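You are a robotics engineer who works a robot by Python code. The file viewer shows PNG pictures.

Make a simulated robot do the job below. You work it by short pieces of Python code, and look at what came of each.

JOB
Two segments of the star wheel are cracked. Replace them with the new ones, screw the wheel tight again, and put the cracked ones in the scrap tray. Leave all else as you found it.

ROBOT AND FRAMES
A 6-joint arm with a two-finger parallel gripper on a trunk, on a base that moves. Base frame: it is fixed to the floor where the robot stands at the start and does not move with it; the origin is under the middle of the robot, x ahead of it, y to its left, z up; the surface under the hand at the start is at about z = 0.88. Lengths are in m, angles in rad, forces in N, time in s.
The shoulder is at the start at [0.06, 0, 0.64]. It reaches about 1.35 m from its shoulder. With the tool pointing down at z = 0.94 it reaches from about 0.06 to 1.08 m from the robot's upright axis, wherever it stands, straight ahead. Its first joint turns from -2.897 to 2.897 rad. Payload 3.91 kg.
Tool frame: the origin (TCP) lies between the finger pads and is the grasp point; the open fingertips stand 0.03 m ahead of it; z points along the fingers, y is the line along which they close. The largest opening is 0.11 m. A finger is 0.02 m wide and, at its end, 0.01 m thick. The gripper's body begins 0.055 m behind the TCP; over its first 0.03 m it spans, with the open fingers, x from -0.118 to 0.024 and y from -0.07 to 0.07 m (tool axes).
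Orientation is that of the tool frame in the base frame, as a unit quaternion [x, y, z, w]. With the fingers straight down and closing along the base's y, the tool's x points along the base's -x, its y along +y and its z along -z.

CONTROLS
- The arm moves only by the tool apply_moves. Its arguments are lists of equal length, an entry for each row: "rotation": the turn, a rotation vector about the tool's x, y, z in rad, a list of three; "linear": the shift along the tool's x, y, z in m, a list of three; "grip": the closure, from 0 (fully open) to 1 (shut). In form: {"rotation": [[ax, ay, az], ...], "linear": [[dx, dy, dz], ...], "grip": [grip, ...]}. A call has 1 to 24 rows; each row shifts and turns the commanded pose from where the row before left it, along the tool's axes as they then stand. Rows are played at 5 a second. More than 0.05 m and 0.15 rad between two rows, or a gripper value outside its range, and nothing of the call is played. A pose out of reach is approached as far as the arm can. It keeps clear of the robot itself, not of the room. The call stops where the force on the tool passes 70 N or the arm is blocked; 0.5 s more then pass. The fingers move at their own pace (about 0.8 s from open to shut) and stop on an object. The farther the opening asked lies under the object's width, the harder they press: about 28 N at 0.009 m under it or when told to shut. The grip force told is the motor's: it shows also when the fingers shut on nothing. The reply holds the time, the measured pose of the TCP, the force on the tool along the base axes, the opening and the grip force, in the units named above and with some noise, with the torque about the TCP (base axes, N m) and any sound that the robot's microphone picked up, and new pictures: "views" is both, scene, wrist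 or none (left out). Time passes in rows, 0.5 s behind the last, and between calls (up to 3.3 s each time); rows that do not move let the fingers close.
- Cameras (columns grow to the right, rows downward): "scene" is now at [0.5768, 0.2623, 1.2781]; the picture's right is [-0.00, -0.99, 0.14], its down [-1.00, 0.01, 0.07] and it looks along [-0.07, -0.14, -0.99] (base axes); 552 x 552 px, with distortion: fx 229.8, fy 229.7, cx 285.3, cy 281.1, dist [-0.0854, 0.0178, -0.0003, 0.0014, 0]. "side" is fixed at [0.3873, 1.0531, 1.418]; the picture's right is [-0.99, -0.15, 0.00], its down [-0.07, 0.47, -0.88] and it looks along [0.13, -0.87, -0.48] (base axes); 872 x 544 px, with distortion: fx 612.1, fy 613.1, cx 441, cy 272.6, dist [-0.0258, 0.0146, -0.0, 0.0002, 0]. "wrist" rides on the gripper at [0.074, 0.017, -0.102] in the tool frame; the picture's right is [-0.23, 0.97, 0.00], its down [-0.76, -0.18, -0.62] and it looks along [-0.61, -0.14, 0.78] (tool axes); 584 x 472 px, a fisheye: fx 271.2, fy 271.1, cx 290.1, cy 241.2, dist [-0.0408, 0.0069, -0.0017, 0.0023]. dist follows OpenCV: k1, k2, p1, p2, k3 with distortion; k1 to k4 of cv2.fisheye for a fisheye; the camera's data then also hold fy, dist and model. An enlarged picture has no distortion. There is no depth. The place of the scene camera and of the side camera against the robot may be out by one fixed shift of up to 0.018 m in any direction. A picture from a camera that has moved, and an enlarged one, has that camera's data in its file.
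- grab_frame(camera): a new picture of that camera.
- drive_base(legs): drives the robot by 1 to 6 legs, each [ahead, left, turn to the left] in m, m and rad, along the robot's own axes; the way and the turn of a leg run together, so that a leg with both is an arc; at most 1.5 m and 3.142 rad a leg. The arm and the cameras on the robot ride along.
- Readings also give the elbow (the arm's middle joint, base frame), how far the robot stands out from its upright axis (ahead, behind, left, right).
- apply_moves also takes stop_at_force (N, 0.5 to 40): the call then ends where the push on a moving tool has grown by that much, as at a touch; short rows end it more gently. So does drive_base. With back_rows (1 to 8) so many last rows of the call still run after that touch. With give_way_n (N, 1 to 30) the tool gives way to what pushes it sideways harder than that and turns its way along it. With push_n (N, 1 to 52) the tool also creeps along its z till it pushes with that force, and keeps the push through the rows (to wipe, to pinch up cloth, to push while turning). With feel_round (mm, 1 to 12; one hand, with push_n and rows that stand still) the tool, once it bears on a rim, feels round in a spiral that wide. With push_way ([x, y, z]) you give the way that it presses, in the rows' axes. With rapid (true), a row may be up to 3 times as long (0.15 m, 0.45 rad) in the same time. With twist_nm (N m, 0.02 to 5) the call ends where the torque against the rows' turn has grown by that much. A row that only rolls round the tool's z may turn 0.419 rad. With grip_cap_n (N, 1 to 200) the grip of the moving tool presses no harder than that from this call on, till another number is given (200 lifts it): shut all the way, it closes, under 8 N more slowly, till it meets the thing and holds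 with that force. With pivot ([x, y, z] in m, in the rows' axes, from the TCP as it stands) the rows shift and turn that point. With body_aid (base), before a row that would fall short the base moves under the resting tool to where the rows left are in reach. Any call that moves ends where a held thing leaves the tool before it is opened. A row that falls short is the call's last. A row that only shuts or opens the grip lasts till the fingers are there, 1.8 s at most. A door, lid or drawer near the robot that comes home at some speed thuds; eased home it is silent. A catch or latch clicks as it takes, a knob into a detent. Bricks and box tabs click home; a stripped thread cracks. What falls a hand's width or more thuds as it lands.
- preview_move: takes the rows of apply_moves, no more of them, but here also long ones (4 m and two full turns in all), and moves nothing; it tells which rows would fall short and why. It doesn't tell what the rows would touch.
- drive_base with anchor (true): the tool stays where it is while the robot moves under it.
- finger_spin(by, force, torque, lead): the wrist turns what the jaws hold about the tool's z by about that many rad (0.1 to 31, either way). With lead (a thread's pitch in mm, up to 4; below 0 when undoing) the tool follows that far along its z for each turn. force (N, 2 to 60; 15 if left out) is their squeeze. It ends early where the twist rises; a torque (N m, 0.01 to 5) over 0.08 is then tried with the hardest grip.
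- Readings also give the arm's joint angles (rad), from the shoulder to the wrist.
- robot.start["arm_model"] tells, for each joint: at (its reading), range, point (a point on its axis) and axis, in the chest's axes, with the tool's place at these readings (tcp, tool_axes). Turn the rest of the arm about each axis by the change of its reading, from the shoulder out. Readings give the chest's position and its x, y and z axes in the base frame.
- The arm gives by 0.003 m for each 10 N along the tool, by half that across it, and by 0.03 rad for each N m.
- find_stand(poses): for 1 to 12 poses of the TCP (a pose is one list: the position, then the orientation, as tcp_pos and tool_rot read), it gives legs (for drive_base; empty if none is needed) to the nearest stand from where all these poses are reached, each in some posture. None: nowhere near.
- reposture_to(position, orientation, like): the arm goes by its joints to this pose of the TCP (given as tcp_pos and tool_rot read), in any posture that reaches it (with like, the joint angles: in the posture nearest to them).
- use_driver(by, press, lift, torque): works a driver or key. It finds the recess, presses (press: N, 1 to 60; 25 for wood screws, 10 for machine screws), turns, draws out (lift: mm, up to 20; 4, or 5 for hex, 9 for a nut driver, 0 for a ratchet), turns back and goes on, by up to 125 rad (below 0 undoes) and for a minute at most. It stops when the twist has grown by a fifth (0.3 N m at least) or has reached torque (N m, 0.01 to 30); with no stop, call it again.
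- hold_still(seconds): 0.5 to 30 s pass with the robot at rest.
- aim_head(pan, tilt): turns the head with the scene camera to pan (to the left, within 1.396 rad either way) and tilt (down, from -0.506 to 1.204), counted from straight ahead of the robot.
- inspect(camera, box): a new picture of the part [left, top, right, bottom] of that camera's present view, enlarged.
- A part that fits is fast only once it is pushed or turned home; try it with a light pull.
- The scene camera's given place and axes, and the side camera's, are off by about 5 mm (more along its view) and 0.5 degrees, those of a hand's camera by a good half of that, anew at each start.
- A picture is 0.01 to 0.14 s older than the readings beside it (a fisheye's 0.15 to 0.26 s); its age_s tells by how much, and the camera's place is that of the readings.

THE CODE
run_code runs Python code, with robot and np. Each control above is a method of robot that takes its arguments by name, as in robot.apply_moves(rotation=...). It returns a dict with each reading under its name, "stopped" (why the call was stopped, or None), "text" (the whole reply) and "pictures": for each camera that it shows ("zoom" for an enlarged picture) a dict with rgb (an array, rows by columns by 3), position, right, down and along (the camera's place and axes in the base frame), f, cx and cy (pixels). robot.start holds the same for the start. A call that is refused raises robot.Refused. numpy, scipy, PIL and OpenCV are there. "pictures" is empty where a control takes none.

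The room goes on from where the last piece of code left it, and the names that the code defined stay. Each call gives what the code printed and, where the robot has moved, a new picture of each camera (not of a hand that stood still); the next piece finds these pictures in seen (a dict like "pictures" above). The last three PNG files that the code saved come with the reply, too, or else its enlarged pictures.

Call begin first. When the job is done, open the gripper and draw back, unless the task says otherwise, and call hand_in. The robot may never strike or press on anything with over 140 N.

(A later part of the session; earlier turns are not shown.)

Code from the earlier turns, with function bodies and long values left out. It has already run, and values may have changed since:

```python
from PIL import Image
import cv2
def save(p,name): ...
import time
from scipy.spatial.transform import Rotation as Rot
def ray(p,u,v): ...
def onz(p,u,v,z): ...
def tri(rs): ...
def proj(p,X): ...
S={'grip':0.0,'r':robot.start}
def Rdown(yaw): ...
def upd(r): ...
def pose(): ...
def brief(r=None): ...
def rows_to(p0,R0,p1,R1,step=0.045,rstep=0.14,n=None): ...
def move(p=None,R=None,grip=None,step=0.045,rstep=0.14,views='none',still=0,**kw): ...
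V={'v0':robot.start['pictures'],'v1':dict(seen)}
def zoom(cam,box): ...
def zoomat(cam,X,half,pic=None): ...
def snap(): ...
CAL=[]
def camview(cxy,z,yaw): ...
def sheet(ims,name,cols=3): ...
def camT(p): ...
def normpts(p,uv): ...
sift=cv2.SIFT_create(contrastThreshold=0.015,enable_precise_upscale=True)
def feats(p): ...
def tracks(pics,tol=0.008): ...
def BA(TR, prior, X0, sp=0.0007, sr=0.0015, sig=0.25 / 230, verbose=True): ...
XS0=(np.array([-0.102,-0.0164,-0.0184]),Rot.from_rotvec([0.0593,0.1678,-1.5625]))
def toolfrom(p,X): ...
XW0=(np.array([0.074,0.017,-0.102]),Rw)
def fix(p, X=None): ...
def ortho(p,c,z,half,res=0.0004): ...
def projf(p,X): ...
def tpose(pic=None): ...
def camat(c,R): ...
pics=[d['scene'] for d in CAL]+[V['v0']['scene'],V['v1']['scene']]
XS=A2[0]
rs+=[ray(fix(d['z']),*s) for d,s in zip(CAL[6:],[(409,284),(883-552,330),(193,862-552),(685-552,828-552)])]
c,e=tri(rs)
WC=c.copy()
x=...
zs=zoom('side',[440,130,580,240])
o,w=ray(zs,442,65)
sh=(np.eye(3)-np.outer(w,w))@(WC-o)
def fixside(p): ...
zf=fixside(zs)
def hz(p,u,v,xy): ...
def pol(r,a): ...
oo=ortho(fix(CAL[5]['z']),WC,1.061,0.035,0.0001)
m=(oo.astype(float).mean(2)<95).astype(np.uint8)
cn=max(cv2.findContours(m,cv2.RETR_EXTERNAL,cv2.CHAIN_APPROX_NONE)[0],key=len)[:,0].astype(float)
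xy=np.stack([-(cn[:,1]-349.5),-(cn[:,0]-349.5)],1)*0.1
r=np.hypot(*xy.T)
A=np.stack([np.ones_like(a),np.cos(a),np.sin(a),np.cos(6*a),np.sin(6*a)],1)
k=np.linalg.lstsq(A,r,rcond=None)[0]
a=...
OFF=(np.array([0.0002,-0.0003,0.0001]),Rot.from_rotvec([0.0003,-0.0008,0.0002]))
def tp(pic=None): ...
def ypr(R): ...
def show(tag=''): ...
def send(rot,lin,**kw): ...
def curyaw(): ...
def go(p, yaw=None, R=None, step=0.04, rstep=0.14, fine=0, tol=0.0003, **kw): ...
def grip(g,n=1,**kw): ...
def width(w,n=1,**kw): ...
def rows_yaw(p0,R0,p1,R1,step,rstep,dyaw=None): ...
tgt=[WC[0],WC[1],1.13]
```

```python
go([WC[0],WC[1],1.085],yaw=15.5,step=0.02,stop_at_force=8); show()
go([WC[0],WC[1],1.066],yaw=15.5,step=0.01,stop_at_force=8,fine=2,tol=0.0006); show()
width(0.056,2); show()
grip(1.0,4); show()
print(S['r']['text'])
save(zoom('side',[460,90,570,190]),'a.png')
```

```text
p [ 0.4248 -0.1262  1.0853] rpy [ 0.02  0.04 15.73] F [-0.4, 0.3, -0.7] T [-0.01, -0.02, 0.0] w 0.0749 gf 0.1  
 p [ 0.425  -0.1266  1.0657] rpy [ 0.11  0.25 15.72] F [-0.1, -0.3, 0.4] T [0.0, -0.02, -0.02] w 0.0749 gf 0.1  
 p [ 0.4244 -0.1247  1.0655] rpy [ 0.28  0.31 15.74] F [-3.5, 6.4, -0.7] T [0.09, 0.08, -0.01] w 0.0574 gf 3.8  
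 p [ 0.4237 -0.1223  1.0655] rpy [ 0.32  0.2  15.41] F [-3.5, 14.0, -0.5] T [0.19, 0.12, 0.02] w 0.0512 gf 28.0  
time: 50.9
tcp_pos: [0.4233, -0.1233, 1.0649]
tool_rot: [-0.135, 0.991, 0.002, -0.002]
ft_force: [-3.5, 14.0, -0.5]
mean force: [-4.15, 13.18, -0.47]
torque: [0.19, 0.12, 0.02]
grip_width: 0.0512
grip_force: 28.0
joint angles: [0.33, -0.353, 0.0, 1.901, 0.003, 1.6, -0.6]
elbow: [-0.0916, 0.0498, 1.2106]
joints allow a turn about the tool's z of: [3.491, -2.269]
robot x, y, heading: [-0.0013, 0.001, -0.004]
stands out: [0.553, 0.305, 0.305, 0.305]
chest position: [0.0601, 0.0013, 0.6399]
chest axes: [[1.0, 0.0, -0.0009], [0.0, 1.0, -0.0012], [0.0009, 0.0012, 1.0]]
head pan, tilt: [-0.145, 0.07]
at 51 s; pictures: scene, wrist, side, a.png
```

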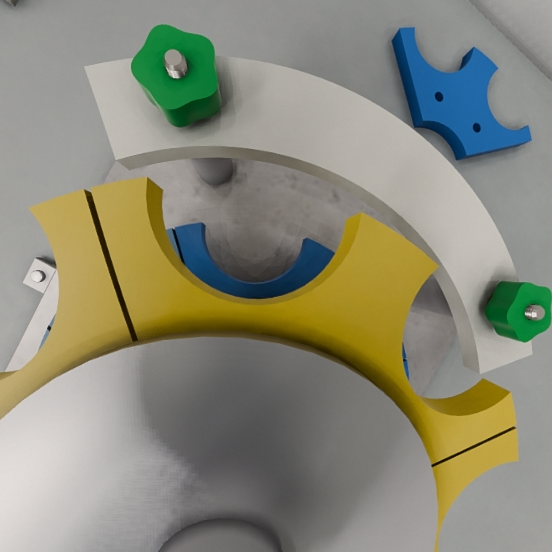

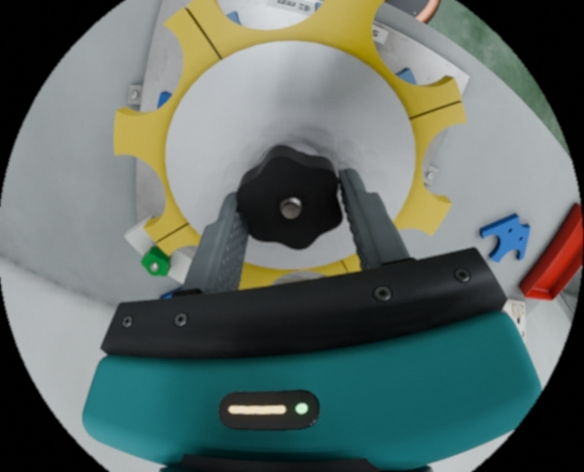

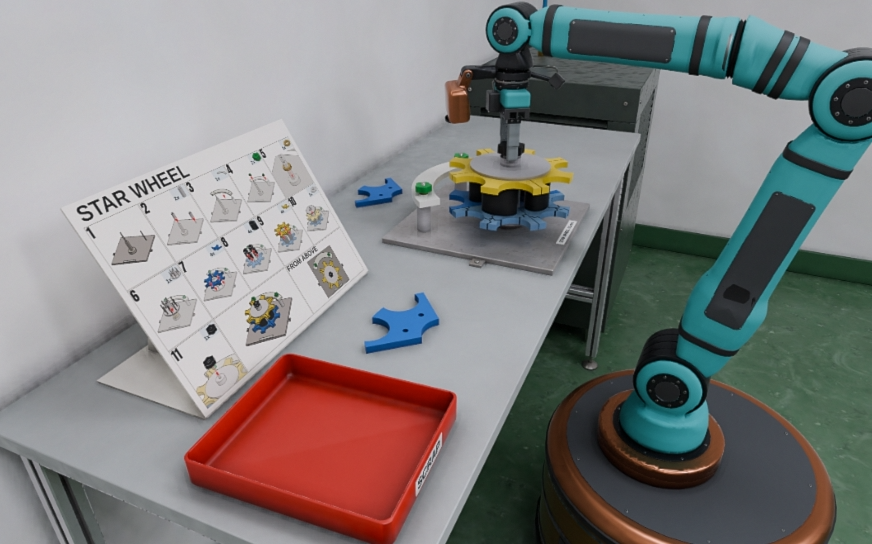

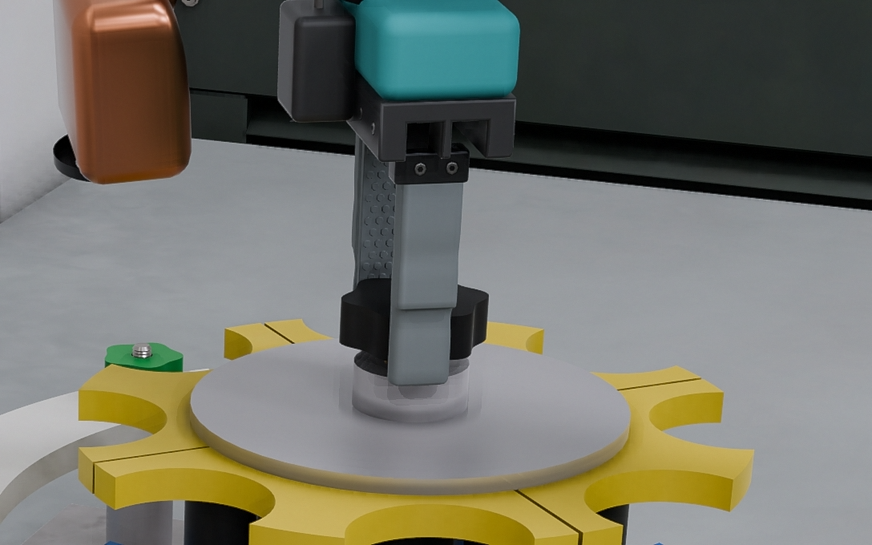

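```python
p,R=tp()
w=seen['wrist']; s=seen['scene']
zw=zoom('wrist',[220,140,380,280]); save(zw,'a.png')
print('stud by wrist',onz(w,292,209,1.065), 'in tool',R.inv().apply(onz(w,292,209,1.065)-p))
print('proj of WC',projf(w,WC),'tcp',projf(w,p))
a=ortho(fix(s),WC,1.015,0.15,0.0004); b=ortho(fix(CAL[5]['scene']),WC,1.015,0.15,0.0004); c=ortho(w,WC,1.015,0.15,0.0004)
sheet([(a//2+b//2),(c//2+b//2)],'b.png',2)
for i,d in enumerate(CAL): print(i,projf(d['wrist'],WC))
sheet([cv2.circle(cv2.resize(d['wrist']['rgb'][max(0,int(projf(d['wrist'],WC)[0,1])-30):int(projf(d['wrist'],WC)[0,1])+30,int(projf(d['wrist'],WC)[0,0])-30:int(projf(d['wrist'],WC)[0,0])+30].astype(np.uint8),None,fx=5,fy=5,interpolation=cv2.INTER_CUBIC),tuple(int(150+5*(x%1)+2) for x in projf(d['wrist'],WC)[0]),3,(255,0,0),-1) for d in CAL[:6]],'c.png')
```

```text
stud by wrist [ 0.4111 -0.121   1.065 ] in tool [0.0118 0.0046 0.0006]
proj of WC [[279.0997 233.8545]] tcp [[288.0457 232.3555]]
0 [[270.8934 200.1119]]
1 [[260.801  142.5464]]
2 [[310.8242 192.6147]]
3 [[292.6745 144.7447]]
4 [[241.9343 229.2615]]
5 [[290.2615 232.6217]]
6 [[157.3981 229.9436]]
7 [[225.2707 158.7894]]
8 [[349.1683 174.3947]]
9 [[392.3231 179.5854]]
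at 51 s; pictures: a.png, b.png, c.png
```

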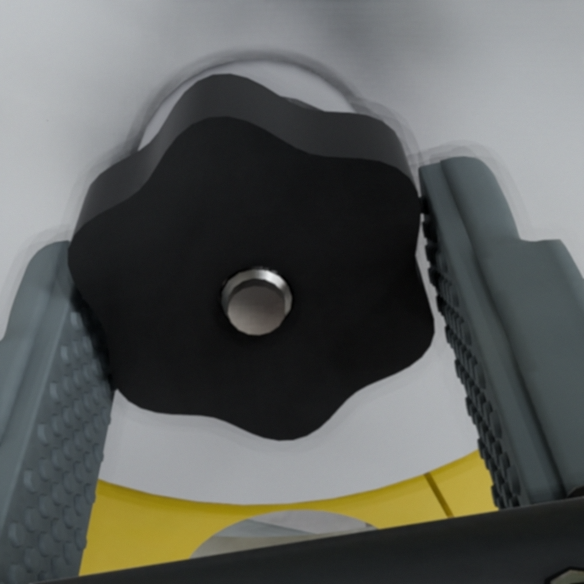

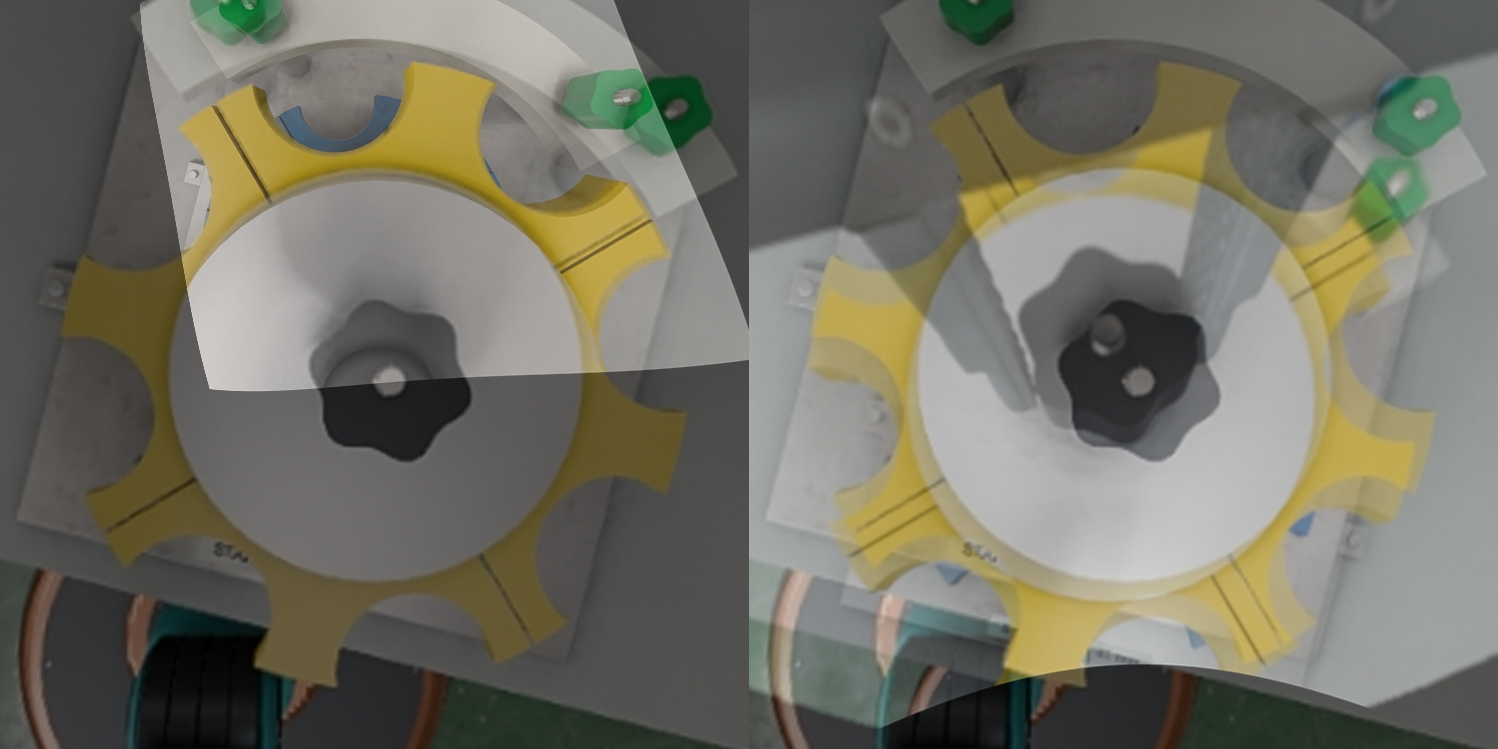

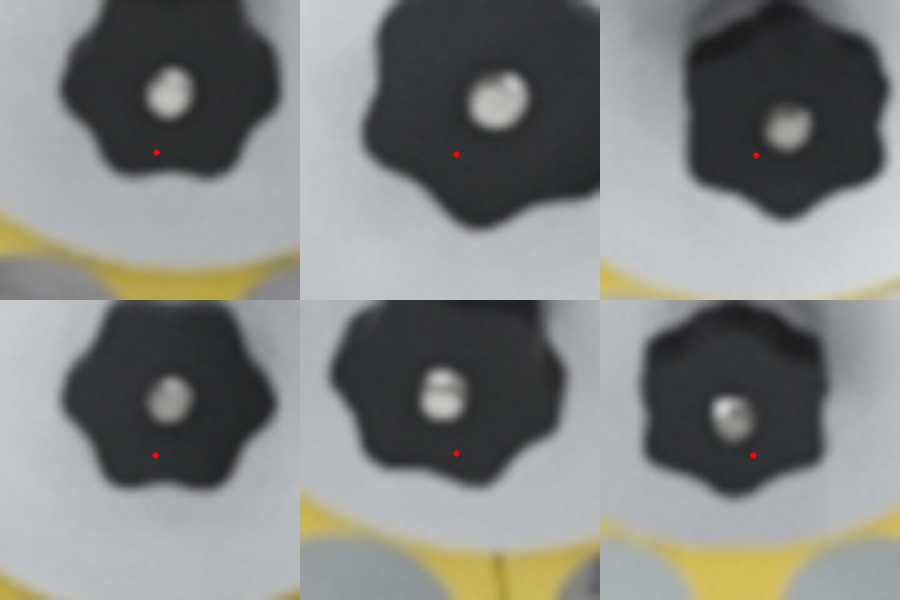

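```python
held={'scene':seen['scene'],'wrist':seen['wrist']}
width(0.09,2); show()
go([WC[0]-0.008,WC[1]+0.002,1.13],yaw=15.5); show()
# stud tip in wrist views
def blob(p,guess,rad=9):
    g=p['rgb'].astype(float).mean(2); u,v=guess
    for it in range(4):
        yy,xx=np.mgrid[0:g.shape[0],0:g.shape[1]]
        m=((xx-u)**2+(yy-v)**2<rad**2)&(g>95)
        u,v=xx[m].mean(),yy[m].mean()
    return u,v
gs=[(170,92),(198,100),(188,127),(170,99),(143,94),(133,118)]
obs=[]
for d,g in zip(CAL[:6],gs):
    u,v=projf(d['wrist'],WC)[0]; uv=blob(d['wrist'],(int(u)-30+(g[0]-2)/5,int(v)-30+(g[1]-2)/5)); obs.append((d,uv))
rs=[ray(d['wrist'],*uv) for d,uv in obs]
x,e=tri(rs); print(x,np.array(e)*1000,'shift',x-WC)
```

```text
p [ 0.4238 -0.1225  1.0656] rpy [ 0.33  0.28 15.38] F [0.2, -0.4, -0.1] T [0.04, 0.01, 0.0] w 0.0894 gf 0.1  
time: 53.9
tcp_pos: [0.417, -0.1302, 1.1293]
tool_rot: [-0.134, 0.991, -0.001, 0.002]
ft_force: [-0.4, -0.4, -0.7]
torque: [0.0, 0.01, -0.03]
grip_width: 0.0894
grip_force: 0.0
joint angles: [0.351, -0.346, 0.0, 1.778, 0.0, 1.703, -0.62]
elbow: [-0.0913, 0.0526, 1.2097]
joints allow a turn about the tool's z of: [3.491, -2.269]
robot x, y, heading: [-0.0013, 0.001, -0.004]
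stands out: [0.546, 0.305, 0.305, 0.305]
chest position: [0.0606, -0.0013, 0.6397]
chest axes: [[1.0, 0.0, -0.0013], [0.0, 1.0, 0.0001], [0.0013, -0.0001, 1.0]]
head pan, tilt: [-0.145, 0.07]
Traceback (most recent call last):
  File "code19", line 4, in <module>
    go([WC[0]-0.008,WC[1]+0.002,1.13],yaw=15.5); show()
    ~~^^^^^^^^^^^^^^^^^^^^^^^^^^^^^^^^^^^^^^^^^
  File "code15", line 39, in go
    if np.linalg.norm(p0-p)>0.006: print(r['text']); raise RuntimeError('fell short %s %s'%(p0,p))
                                                     ^^^^^^^^^^^^^^^^^^^^^^^^^^^^^^^^^^^^^^^^^^^^^
RuntimeError: fell short [ 0.4174 -0.1303  1.1284] [ 0.417  -0.1245  1.13  ]
at 54 s; pictures: scene, wrist, side
```

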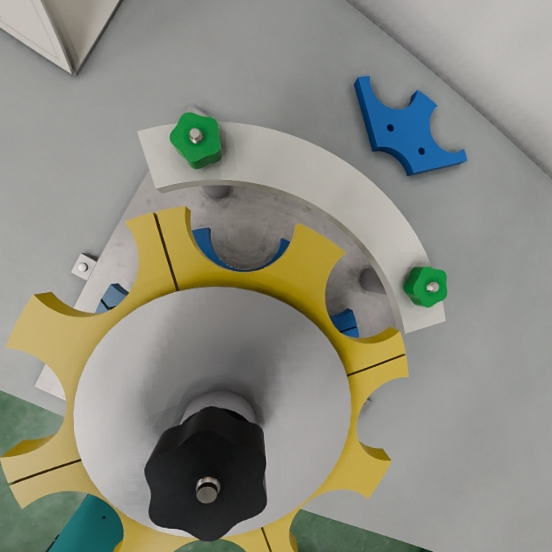

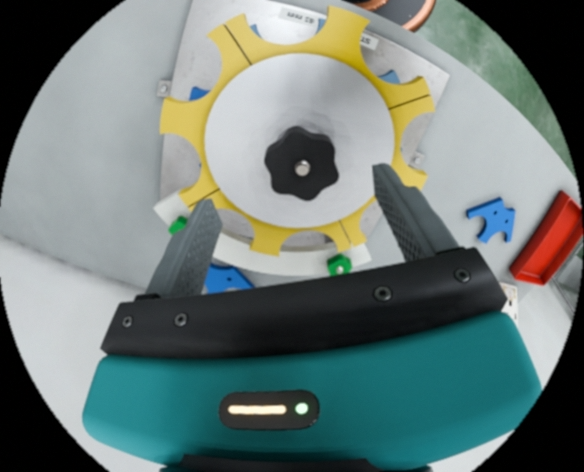

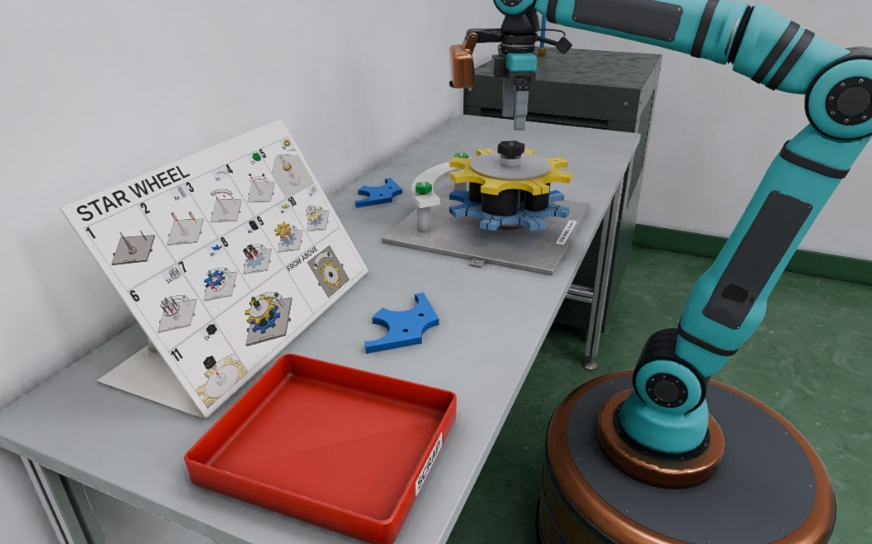

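```python
def blob(p,guess,rad=9):
    g=p['rgb'].astype(float).mean(2); u,v=guess
    for it in range(4):
        yy,xx=np.mgrid[0:g.shape[0],0:g.shape[1]]
        m=((xx-u)**2+(yy-v)**2<rad**2)&(g>95)
        u,v=xx[m].mean(),yy[m].mean()
    return u,v
gs=[(170,92),(198,100),(188,127),(170,99),(143,94),(133,118)]
obs=[]
for d,g in zip(CAL[:6],gs):
    u,v=projf(d['wrist'],WC)[0]; uv=blob(d['wrist'],(int(u)-30+(g[0]-2)/5,int(v)-30+(g[1]-2)/5)); obs.append((d,uv))
rs=[ray(d['wrist'],*uv) for d,uv in obs]
x,e=tri(rs); print(x,np.array(e)*1000,'shift',x-WC)
# bundle adjust the wrist pictures as well, on the precise tool poses
wp=[d['wrist'] for d in CAL]+[V['v0']['wrist'],V['v1']['wrist']]
def wfeats(p):
    g=cv2.cvtColor(p['rgb'].astype(np.uint8),cv2.COLOR_RGB2GRAY)
    m=np.zeros_like(g); cv2.circle(m,(290,241),285,255,-1)
    cv2.fillPoly(m,[np.array([(60,472),(90,330),(125,280),(185,195),(215,205),(200,285),(415,250),(380,160),(410,152),(500,240),(560,380),(560,472)])],0)
    k,d=sift.detectAndCompute(g,m)
    return np.array([x.pt for x in k]),np.sqrt(d/d.sum(1,keepdims=True)).astype(np.float32)
_f=feats; feats=wfeats; TW=tracks(wp); feats=_f
print(len(TW),[sum(any(o[0]==i for o in t) for t in TW) for i in range(len(wp))])
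AW=BA(TW,[tp(p) for p in pics],XW0,sp=0.0001,sr=0.0001,sig=0.3/271)
```

```text
[ 0.4173 -0.1226  1.0504] [0.5779 0.9247 0.7138 2.7055 1.3932 2.4897] shift [-0.0077  0.0038 -0.0148]
175 [88, 34, 19, 119, 47, 16, 20, 100, 79, 19, 25, 111]
pts 90 med err px 0.1610694160504096 dX mm [-2.8053 -1.538   0.3102] deg [-0.3222  0.0215 -0.1585]
[[ 0.02  0.   -0.   -0.01 -0.01  0.05]
 [-0.04  0.02  0.03 -0.    0.01  0.02]
 [-0.01  0.01 -0.01  0.    0.    0.  ]
 [ 0.03  0.02  0.04  0.03 -0.03  0.  ]
 [-0.06  0.01  0.02  0.01  0.02  0.01]
 [ 0.03  0.03 -0.01  0.   -0.01  0.01]
 [ 0.03  0.    0.    0.   -0.01  0.  ]
 [-0.09  0.01 -0.05 -0.02  0.03 -0.02]
 [ 0.08 -0.03  0.08  0.03 -0.05 -0.01]
 [-0.   -0.   -0.01  0.    0.   -0.  ]
 [-0.    0.02  0.04  0.01 -0.01 -0.02]
 [ 0.02 -0.09 -0.12 -0.05  0.04 -0.06]]
rms [0.044  0.0305 0.0483 0.0201 0.0224 0.0256]
at 54 s; pictures: none, as the robot has not moved
```

```python
XW=AW[0]
def fixw(w,toolpose,X=None):
    X=X or XW; pt,Rt=toolpose; q=dict(w); M=(Rt*X[1]).as_matrix()
    q['position']=pt+Rt.apply(X[0]); q['right'],q['down'],q['along']=M[:,0],M[:,1],M[:,2]; return q
obs2=[(d,uv) for d,uv in obs]
for d in CAL[6:]:
    q=fixw(d['wrist'],tp(d['scene'])); 
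    g=projf(q,x)[0]; obs2.append((d,blob(d['wrist'],g,7)))
rs=[ray(fixw(d['wrist'],tp(d['scene'])),*uv) for d,uv in obs2]
x,e=tri(rs[:6]); print(x,np.array(e)*1000,'shift',x-WC)
x2,e=tri(rs); print(x2,np.array(e)*1000,'shift',x2-WC)
q=fixw(held['wrist'],tp(held['scene'])); 
for z in (1.048,1.051,1.054): print(onz(q,291.5,210,z))
SH=x-WC
a=ortho(fix(CAL[5]['scene']),WC,1.015,0.14,0.0005)
sheet([a//2+ortho(fixw(d['wrist'],tp(d['scene'])),WC+SH,1.015+SH[2],0.14,0.0005)//2 for d in [CAL[0],CAL[2],CAL[4],CAL[5],CAL[6],held]],'a.png')
```

```text
[ 0.4185 -0.1228  1.058 ] [0.468  0.1753 0.2099 0.1984 0.1605 0.5593] shift [-0.0065  0.0036 -0.0072]
[ 0.4184 -0.1229  1.0582] [0.3973 0.1768 0.1949 0.1713 0.0522 0.6848 0.3109 0.1636 0.0995 0.405 ] shift [-0.0066  0.0036 -0.007 ]
[ 0.4262 -0.1223  1.048 ]
[ 0.4243 -0.1224  1.051 ]
[ 0.4225 -0.1226  1.054 ]
at 54 s; pictures: a.png
```

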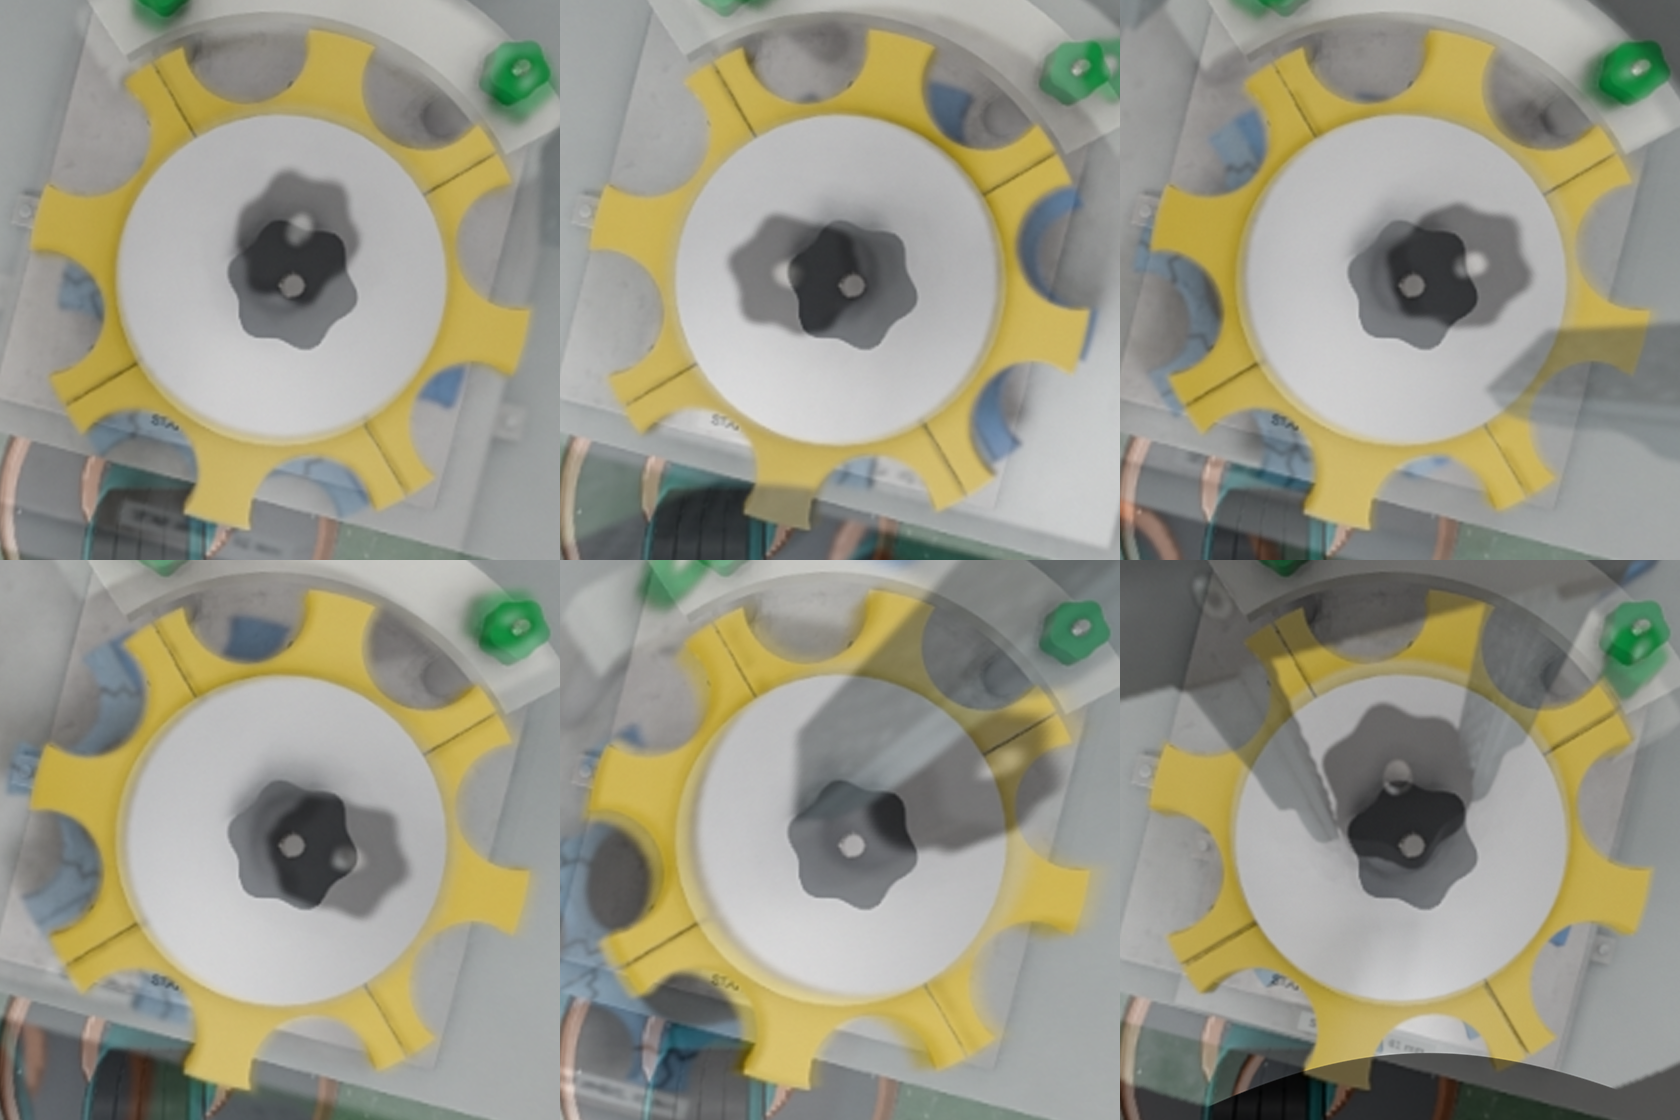

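```python
SH=np.array([-0.0066,0.0036,-0.007]); WS=WC.copy(); W=WS+SH
def fix(p,X=None):
    X=X or XS
    pt,Rt=toolfrom(p,XS0); q=dict(p); M=(Rt*X[1]).as_matrix()
    q['position']=pt+Rt.apply(X[0])+SH; q['right'],q['down'],q['along']=M[:,0],M[:,1],M[:,2]; return q
def fixside(p):
    q=dict(p); q['position']=np.array(p['position'])+sh+SH; return q
def pol(r,a): return W[:2]+r*np.array([np.cos(np.radians(a)),np.sin(np.radians(a))])
S['cmd']=tp()
def send(rot,lin,**kw):
    for i in range(0,len(rot),24):
        a,b=rot[i:i+24],lin[i:i+24]
        r=upd(robot.apply_moves(rotation=a,linear=b,grip=[S['grip']]*len(a),**kw))
        bad=bool(r['stopped']) or 'short' in r['text']
        if bad or any(k in kw for k in ('push_n','give_way_n')): S['cmd']=tp()
        else:
            p,R=S['cmd']
            for x,y in zip(a,b): p=p+R.apply(y); R=R*Rot.from_rotvec(x)
            S['cmd']=(p,R)
        if bad: break
    return r
def learn(g=0.4):
    # pull the estimate of the commanded pose toward the measured one (free air only)
    p,R=S['cmd']; pm,Rm=tp()
    S['cmd']=(p+g*(pm-p),R*Rot.from_rotvec(g*(R.inv()*Rm).as_rotvec())); return pm,Rm
def go(p,yaw=None,R=None,step=0.04,rstep=0.14,fine=0,tol=0.0005,free=True,**kw):
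    p0,R0=S['cmd']; p=np.array(p,float)
    cy=curyaw(); y0=np.radians(ypr(R0)[2]); y0+=2*np.pi*np.round((cy-y0)/(2*np.pi))
    if R is None and yaw is None: yaw=np.degrees(y0)
    if R is None: R=Rdown(np.radians(yaw)); dy=np.radians(yaw)-y0
    else: dy=None
    r=send(*rows_yaw(p0,R0,p,R,step,rstep,dy),**kw)
    if r['stopped']: return r
    if free:
        pm,Rm=learn()
        if np.linalg.norm(pm-p)>0.006: print(r['text']); S['cmd']=(pm,Rm); raise RuntimeError('fell short %s %s'%(pm,p))
        for i in range(fine):
            if np.linalg.norm(pm-p)<tol and np.linalg.norm((Rm.inv()*R).as_rotvec())<0.004: break
            r=send(*rows_to(*S['cmd'],p,R),**kw)
            if r['stopped']: break
            pm,Rm=learn()
    return r
go([W[0],W[1],1.11],yaw=15.5,fine=2); show()
go([W[0],W[1],1.06],yaw=15.5,step=0.02,stop_at_force=5); show()
go([W[0],W[1],1.035],yaw=15.5,step=0.0015,stop_at_force=3); show(); print(S['r']['text'])
go([W[0],W[1],1.060],yaw=15.5,fine=2); show()
width(0.058,2); show()
grip(1.0,4); show()
```

```text
p [ 0.4186 -0.1223  1.1107] rpy [-0.09 -0.05 15.44] F [-1.6, -0.9, -0.9] T [-0.01, -0.01, -0.01] w 0.0894 gf 0.0  
 p [ 0.4176 -0.1221  1.0597] rpy [-0.1  -0.02 15.37] F [-0.2, -0.6, -0.7] T [0.0, 0.0, 0.0] w 0.0894 gf 0.1  
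 p [ 0.4188 -0.1225  1.0474] rpy [-0.03 -0.02 15.39] F [0.1, 0.1, 0.5] T [0.04, 0.01, 0.0] w 0.0894 gf 0.3 stopped in row 12: the force on the tool changed by as much as was asked; the commanded pose now lies on the row's line, as far along as the tool got 
time: 60.9
tcp_pos: [0.4193, -0.1215, 1.0492]
tool_rot: [-0.133, 0.991, 0.0, -0.001]
ft_force: [0.1, 0.1, 0.5]
torque: [0.04, 0.01, 0.0]
grip_width: 0.0894
grip_force: 0.3
joint angles: [0.33, -0.367, 0.0, 1.943, 0.0, 1.566, -0.599]
elbow: [-0.0993, 0.0552, 1.2115]
joints allow a turn about the tool's z of: [3.491, -2.269]
robot x, y, heading: [-0.0013, 0.001, -0.004]
stands out: [0.548, 0.305, 0.305, 0.305]
chest position: [0.0606, -0.0012, 0.6397]
chest axes: [[1.0, 0.0, -0.0012], [0.0, 1.0, 0.0001], [0.0012, -0.0001, 1.0]]
head pan, tilt: [-0.145, 0.07]
stopped in row 12: the force on the tool changed by as much as was asked; the commanded pose now lies on the row's line, as far along as the tool got
 p [ 0.4185 -0.1219  1.0596] rpy [-0.1  -0.03 15.36] F [0.2, -0.6, -0.6] T [0.03, -0.02, -0.01] w 0.0894 gf 0.1  
 p [ 0.4185 -0.1222  1.0596] rpy [-0.08  0.02 15.88] F [-0.4, -1.0, 0.7] T [0.02, 0.03, -0.02] w 0.0573 gf 0.0  
 p [ 0.419  -0.1234  1.0595] rpy [-0.12  0.08 15.87] F [1.9, -5.2, -0.5] T [0.02, -0.16, 0.03] w 0.0519 gf 28.1
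at 65 s; pictures: scene, wrist, side
```

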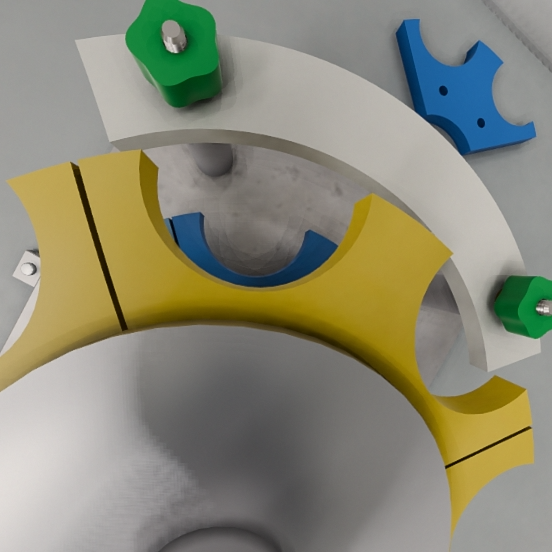

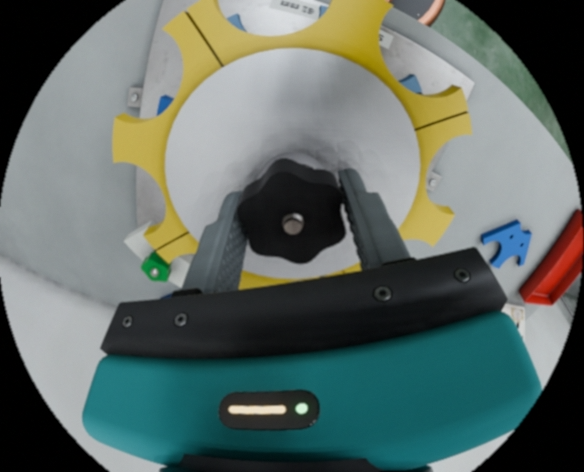

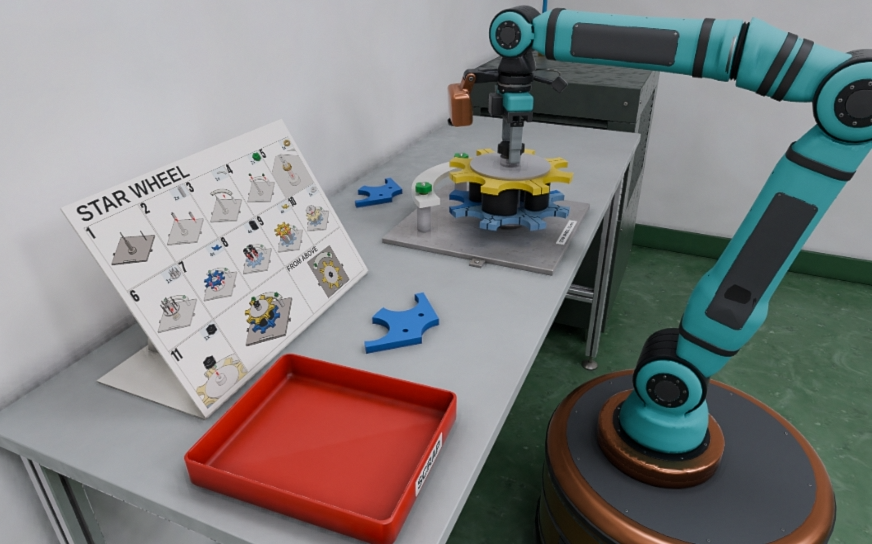

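```python
G0=tp()
def ang(pic=None):
    return ypr(tp(pic)[1])[2]
go([0.4188,-0.1234,1.0596],yaw=15.7,free=False); show()
y=15.7
for i in range(12):
    y+=1.5 if i<8 else 3
    go([0.4188,-0.1234,1.0596],yaw=y,free=False); show(str(y))
```

```text
p [ 0.419  -0.1234  1.0595] rpy [-0.12  0.08 15.88] F [2.8, -4.3, 0.6] T [-0.04, -0.06, 0.0] w 0.0519 gf 28.4  
17.2 p [ 0.4189 -0.1235  1.0595] rpy [-0.11  0.09 17.07] F [2.7, -3.1, 0.1] T [-0.19, -0.03, -0.12] w 0.0519 gf 27.6  
18.7 p [ 0.4189 -0.1234  1.0595] rpy [-0.12  0.1  18.43] F [-0.3, -0.9, 0.3] T [0.15, -0.05, -0.12] w 0.0519 gf 27.6  
20.2 p [ 0.4189 -0.1234  1.0595] rpy [-0.12  0.1  19.95] F [-0.6, -1.2, 0.1] T [0.2, 0.1, -0.14] w 0.0519 gf 27.3  
21.7 p [ 0.4189 -0.1234  1.0596] rpy [-0.11  0.12 21.87] F [1.9, 0.8, -0.2] T [-0.23, -0.18, -0.11] w 0.0519 gf 27.3  
23.2 p [ 0.419  -0.1235  1.0595] rpy [-0.11  0.15 23.23] F [-2.3, 2.2, 0.8] T [-0.02, -0.08, -0.13] w 0.0519 gf 27.8  
24.7 p [ 0.4189 -0.1234  1.0596] rpy [-0.12  0.17 24.62] F [0.4, -0.6, 0.3] T [0.13, 0.07, -0.09] w 0.0519 gf 28.0  
26.2 p [ 0.4189 -0.1234  1.0596] rpy [-0.12  0.18 25.95] F [0.6, -0.8, 0.1] T [-0.11, 0.05, -0.08] w 0.0519 gf 28.2  
27.7 p [ 0.419  -0.1234  1.0596] rpy [-0.12  0.19 27.55] F [2.2, -0.4, 0.3] T [-0.07, -0.19, -0.09] w 0.0519 gf 27.8  
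30.7 p [ 0.419  -0.1234  1.0596] rpy [-0.11  0.2  30.74] F [2.0, -2.1, -0.2] T [-0.07, 0.11, -0.12] w 0.0519 gf 27.3  
33.7 p [ 0.419  -0.1234  1.0596] rpy [-0.12  0.2  33.67] F [3.6, -0.1, 0.1] T [0.03, -0.1, 0.01] w 0.0519 gf 27.3  
36.7 p [ 0.419  -0.1234  1.0596] rpy [-0.11  0.2  36.52] F [1.7, -1.1, -0.1] T [-0.09, 0.12, -0.11] w 0.0519 gf 27.8  
39.7 p [ 0.419  -0.1234  1.0596] rpy [-0.11  0.21 39.62] F [0.1, 0.9, 0.3] T [0.14, -0.07, -0.07] w 0.0519 gf 27.9
at 74 s; pictures: scene, wrist, side
```

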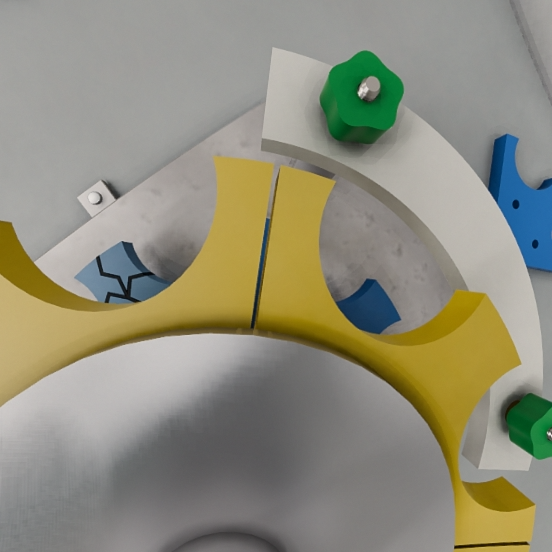

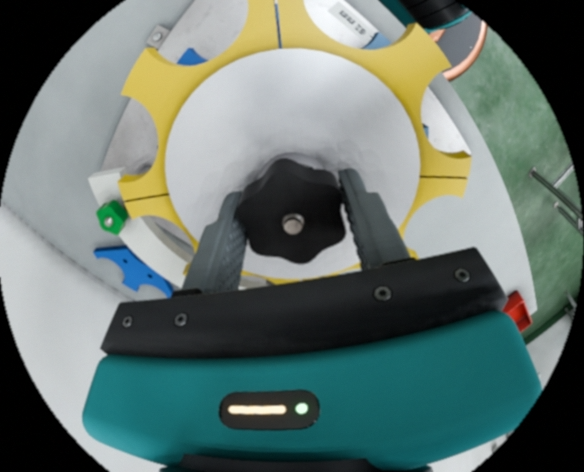

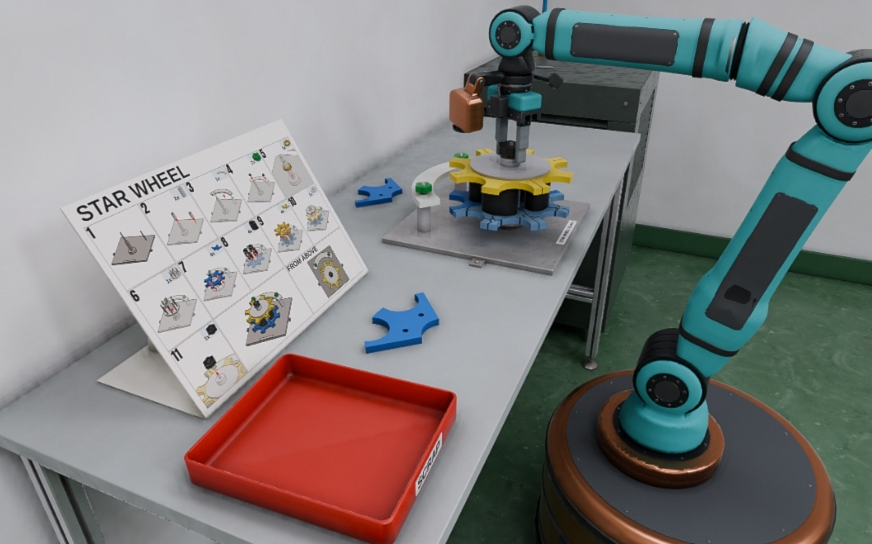

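```python
KX=np.array([0.4190,-0.1234])
def spin(yaw1,dz,rs=0.25,**kw):
    # pure roll about the tool axis to yaw1 with a lift dz
    p0,R0=S['cmd']; y0=np.radians(ypr(R0)[2]); y0+=2*np.pi*np.round((curyaw()-y0)/(2*np.pi))
    d=np.radians(yaw1)-y0; n=int(np.ceil(abs(d)/rs))
    return send([[0,0,-d/n]]*n,[[0,0,-dz/n]]*n,**kw)
def mean(n=3):
    r=send([[0,0,0]]*n,[[0,0,0]]*n); return np.array(r.get('mean force',r['ft_force']))
turned=24.0
for y in (70,100,135.7):
    go([*KX,1.0596],yaw=y,free=False); show(str(y)); print(mean())
turned=120
sheet([zoom('side',[485,125,540,175])['rgb']],'a.png',1)
```

```text
70 p [ 0.4189 -0.1233  1.0598] rpy [-0.03  0.17 70.15] F [1.6, 1.5, 1.4] T [-0.19, -0.08, -0.04] w 0.0519 gf 27.9  
[4.93 0.81 0.44]
100 p [ 0.4189 -0.1232  1.0599] rpy [ 0.    0.2  99.91] F [3.7, -0.8, -0.3] T [0.14, -0.14, -0.02] w 0.0519 gf 27.6  
[-0.79 -0.09  0.1 ]
135.7 p [ 0.4187 -0.1232  1.0601] rpy [  0.02  -0.07 135.93] F [-2.4, 2.7, -0.1] T [0.05, -0.01, -0.04] w 0.0519 gf 28.1  
[-1.94  2.78  0.27]
at 80 s; pictures: scene, wrist, side, a.png
```

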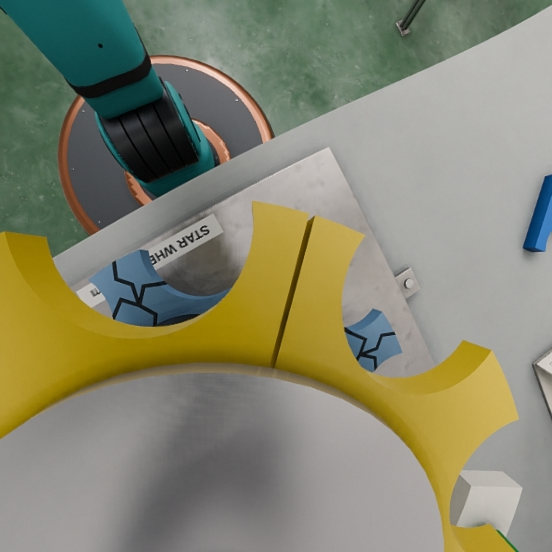

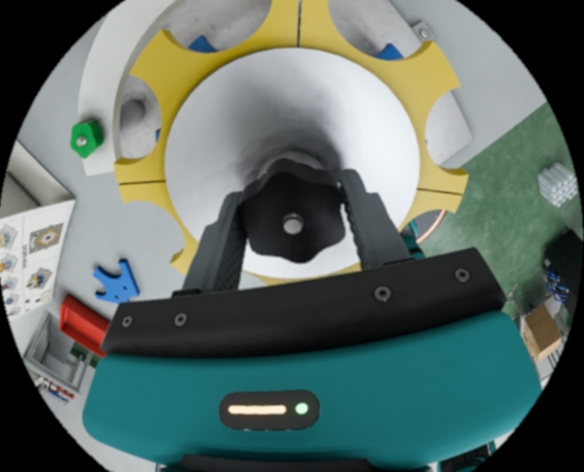

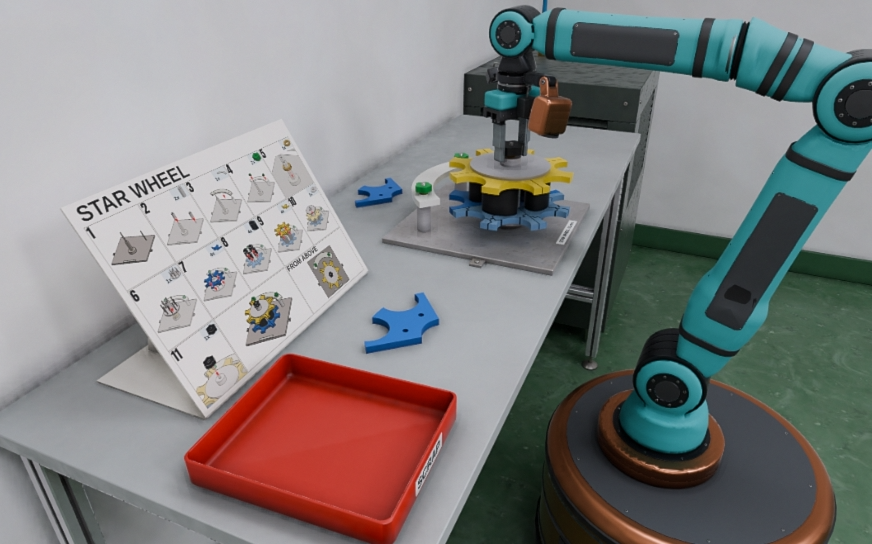

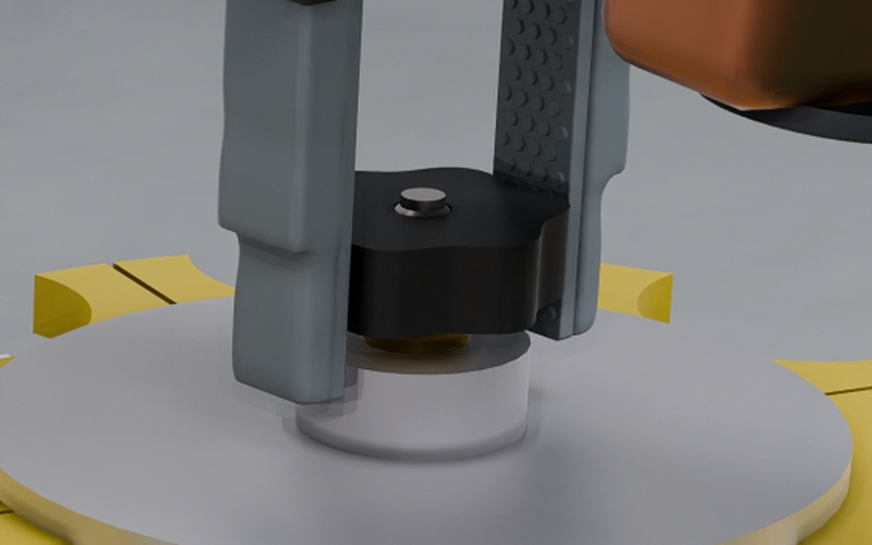

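```python
KX=np.array([0.4189,-0.1233]); SH=np.array([KX[0]-WS[0],KX[1]-WS[1],-0.006]); W=WS+SH
ZK0=1.0600
def kz(): return ZK0+turned/360*0.0015
def shift(d,n=1,**kw):
    R=S['cmd'][1]; l=R.inv().apply(np.array(d,float)/n).tolist()
    return send([[0,0,0]]*n,[l]*n,**kw)
def unstroke():
    global turned
    width(0.066,1)
    spin(-104.3,0,rs=0.4); go([*KX,kz()],yaw=-104.3,fine=1,tol=0.001)
    grip(1.0,2); w=S['r']['grip_width']; p0=tp()[0]
    r=spin(135.7,0.001,rs=0.25,twist_nm=0.5)
    if r['stopped']: show('stop'); return 'stop'
    turned+=240
    p1=tp()[0]; F1=S['r']['ft_force']; T1=S['r']['torque']
    shift([0,0,0.002],2); p2=tp()[0]; F2=S['r']['ft_force']
    print(turned,'w',w,S['r']['grip_width'],'rise',round((p1[2]-p0[2])*1000,2),p1,'F',F1,'Tz',T1[2],'pull',round((p2[2]-p1[2])*1000,2),F2)
    if p2[2]-p1[2]>0.0013 and F2[2]>-2.5: return 'free?'
    shift([0,0,-0.002],1)
for i in range(5):
    s=unstroke()
    if s: print(s); break
sheet([zoom('side',[485,125,540,175])['rgb']],'a.png',1)
```

```text
360 w 0.0515 0.0515 rise 1.04 [ 0.4189 -0.1233  1.0619] F [3.5, 1.0, 0.1] Tz -0.07 pull -0.04 [4.5, 1.5, -6.1]
600 w 0.0517 0.0517 rise 0.98 [ 0.4195 -0.1238  1.0629] F [1.7, -3.5, -0.8] Tz -0.02 pull -0.03 [3.0, -2.5, -2.0]
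840 w 0.0517 0.0517 rise 1.0 [ 0.4187 -0.1231  1.0639] F [-3.3, -2.1, 0.1] Tz -0.05 pull 0.04 [-3.9, 1.1, -5.5]
1080 w 0.0516 0.0516 rise 1.03 [ 0.419  -0.1235  1.0656] F [-2.1, -2.3, 0.6] Tz -0.03 pull -0.01 [-2.4, -2.5, -1.2]
1320 w 0.0519 0.0519 rise 1.01 [ 0.419  -0.1235  1.0657] F [1.3, -0.4, -2.6] Tz -0.06 pull -0.02 [-0.6, -1.2, -6.1]
at 132 s; pictures: scene, wrist, side, a.png
```

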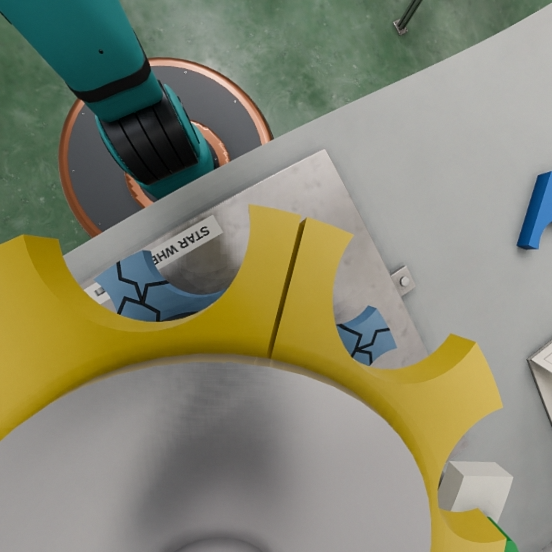

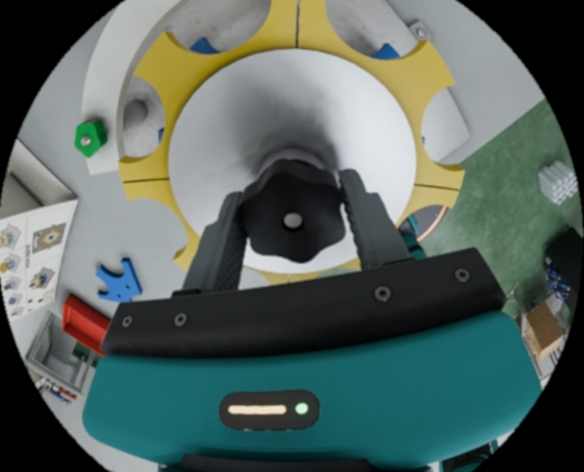

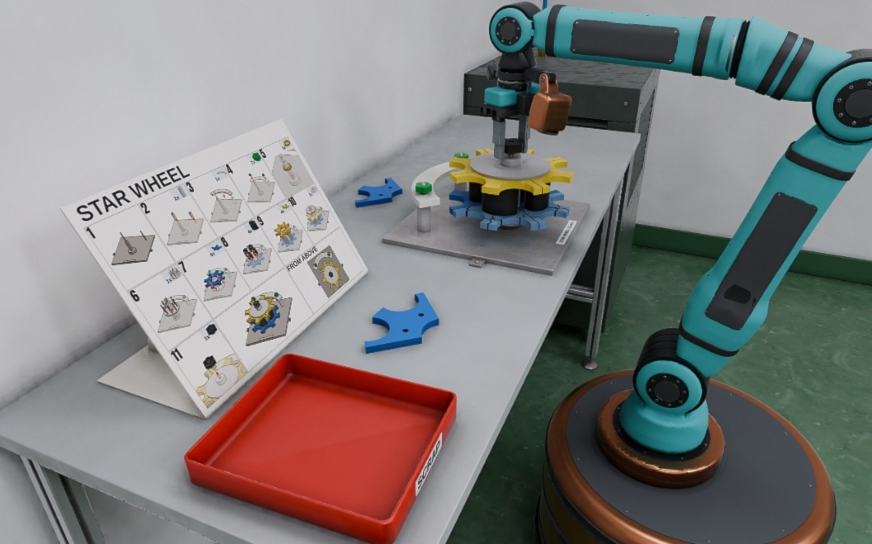

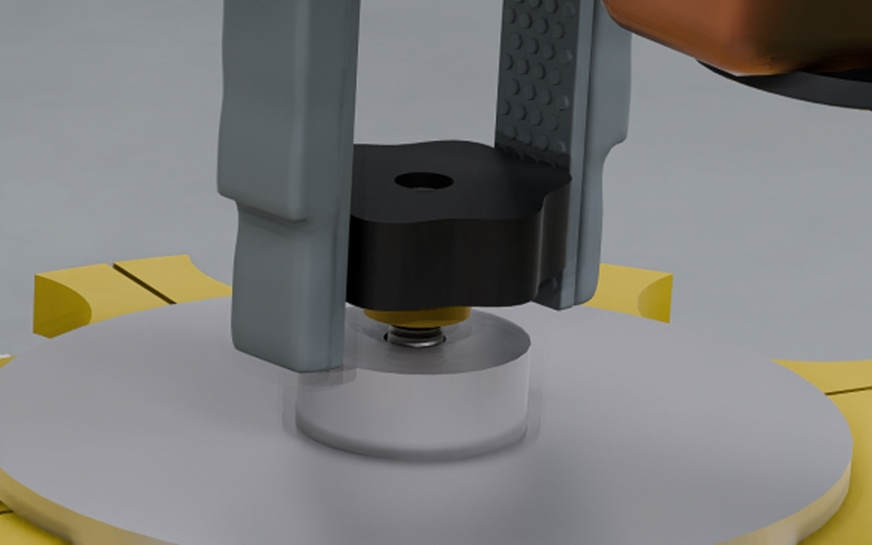

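```python
ZK0=1.066
def unstroke():
    global turned
    width(0.066,1)
    spin(-104.3,0,rs=0.4); go([*KX,kz()],yaw=-104.3,fine=1,tol=0.001)
    grip(1.0,2); w=S['r']['grip_width']; p0=tp()[0]
    r=spin(135.7,0.001,rs=0.25,twist_nm=0.5)
    if r['stopped']: show('stop'); return 'stop'
    turned+=240
    p1=tp()[0]; F1=S['r']['ft_force']; T1=S['r']['torque']
    shift([0,0,0.003],2); p2=tp()[0]; F2=S['r']['ft_force']
    print(turned,'w',w,S['r']['grip_width'],'rise',round((p1[2]-p0[2])*1000,2),p1,'F',F1,'Tz',T1[2],'pull',round((p2[2]-p1[2])*1000,2),F2)
    if p2[2]-p1[2]>0.0008 or abs(p1[2]-p0[2]-0.001)>0.0004: return 'free?'
    shift([0,0,-0.003],1)
t0=time.time()
for i in range(12):
    s=unstroke()
    if s: print(s); break
print(time.time()-t0)
sheet([zoom('side',[485,115,540,165])['rgb']],'a.png',1)
```

```text
1560 w 0.0515 0.0515 rise 1.21 [ 0.419  -0.1234  1.0735] F [-0.6, 0.3, -0.3] Tz -0.01 pull 3.13 [-0.4, 0.2, -1.1]
free?
12.760356187820435
at 142 s; pictures: scene, wrist, side, a.png
```

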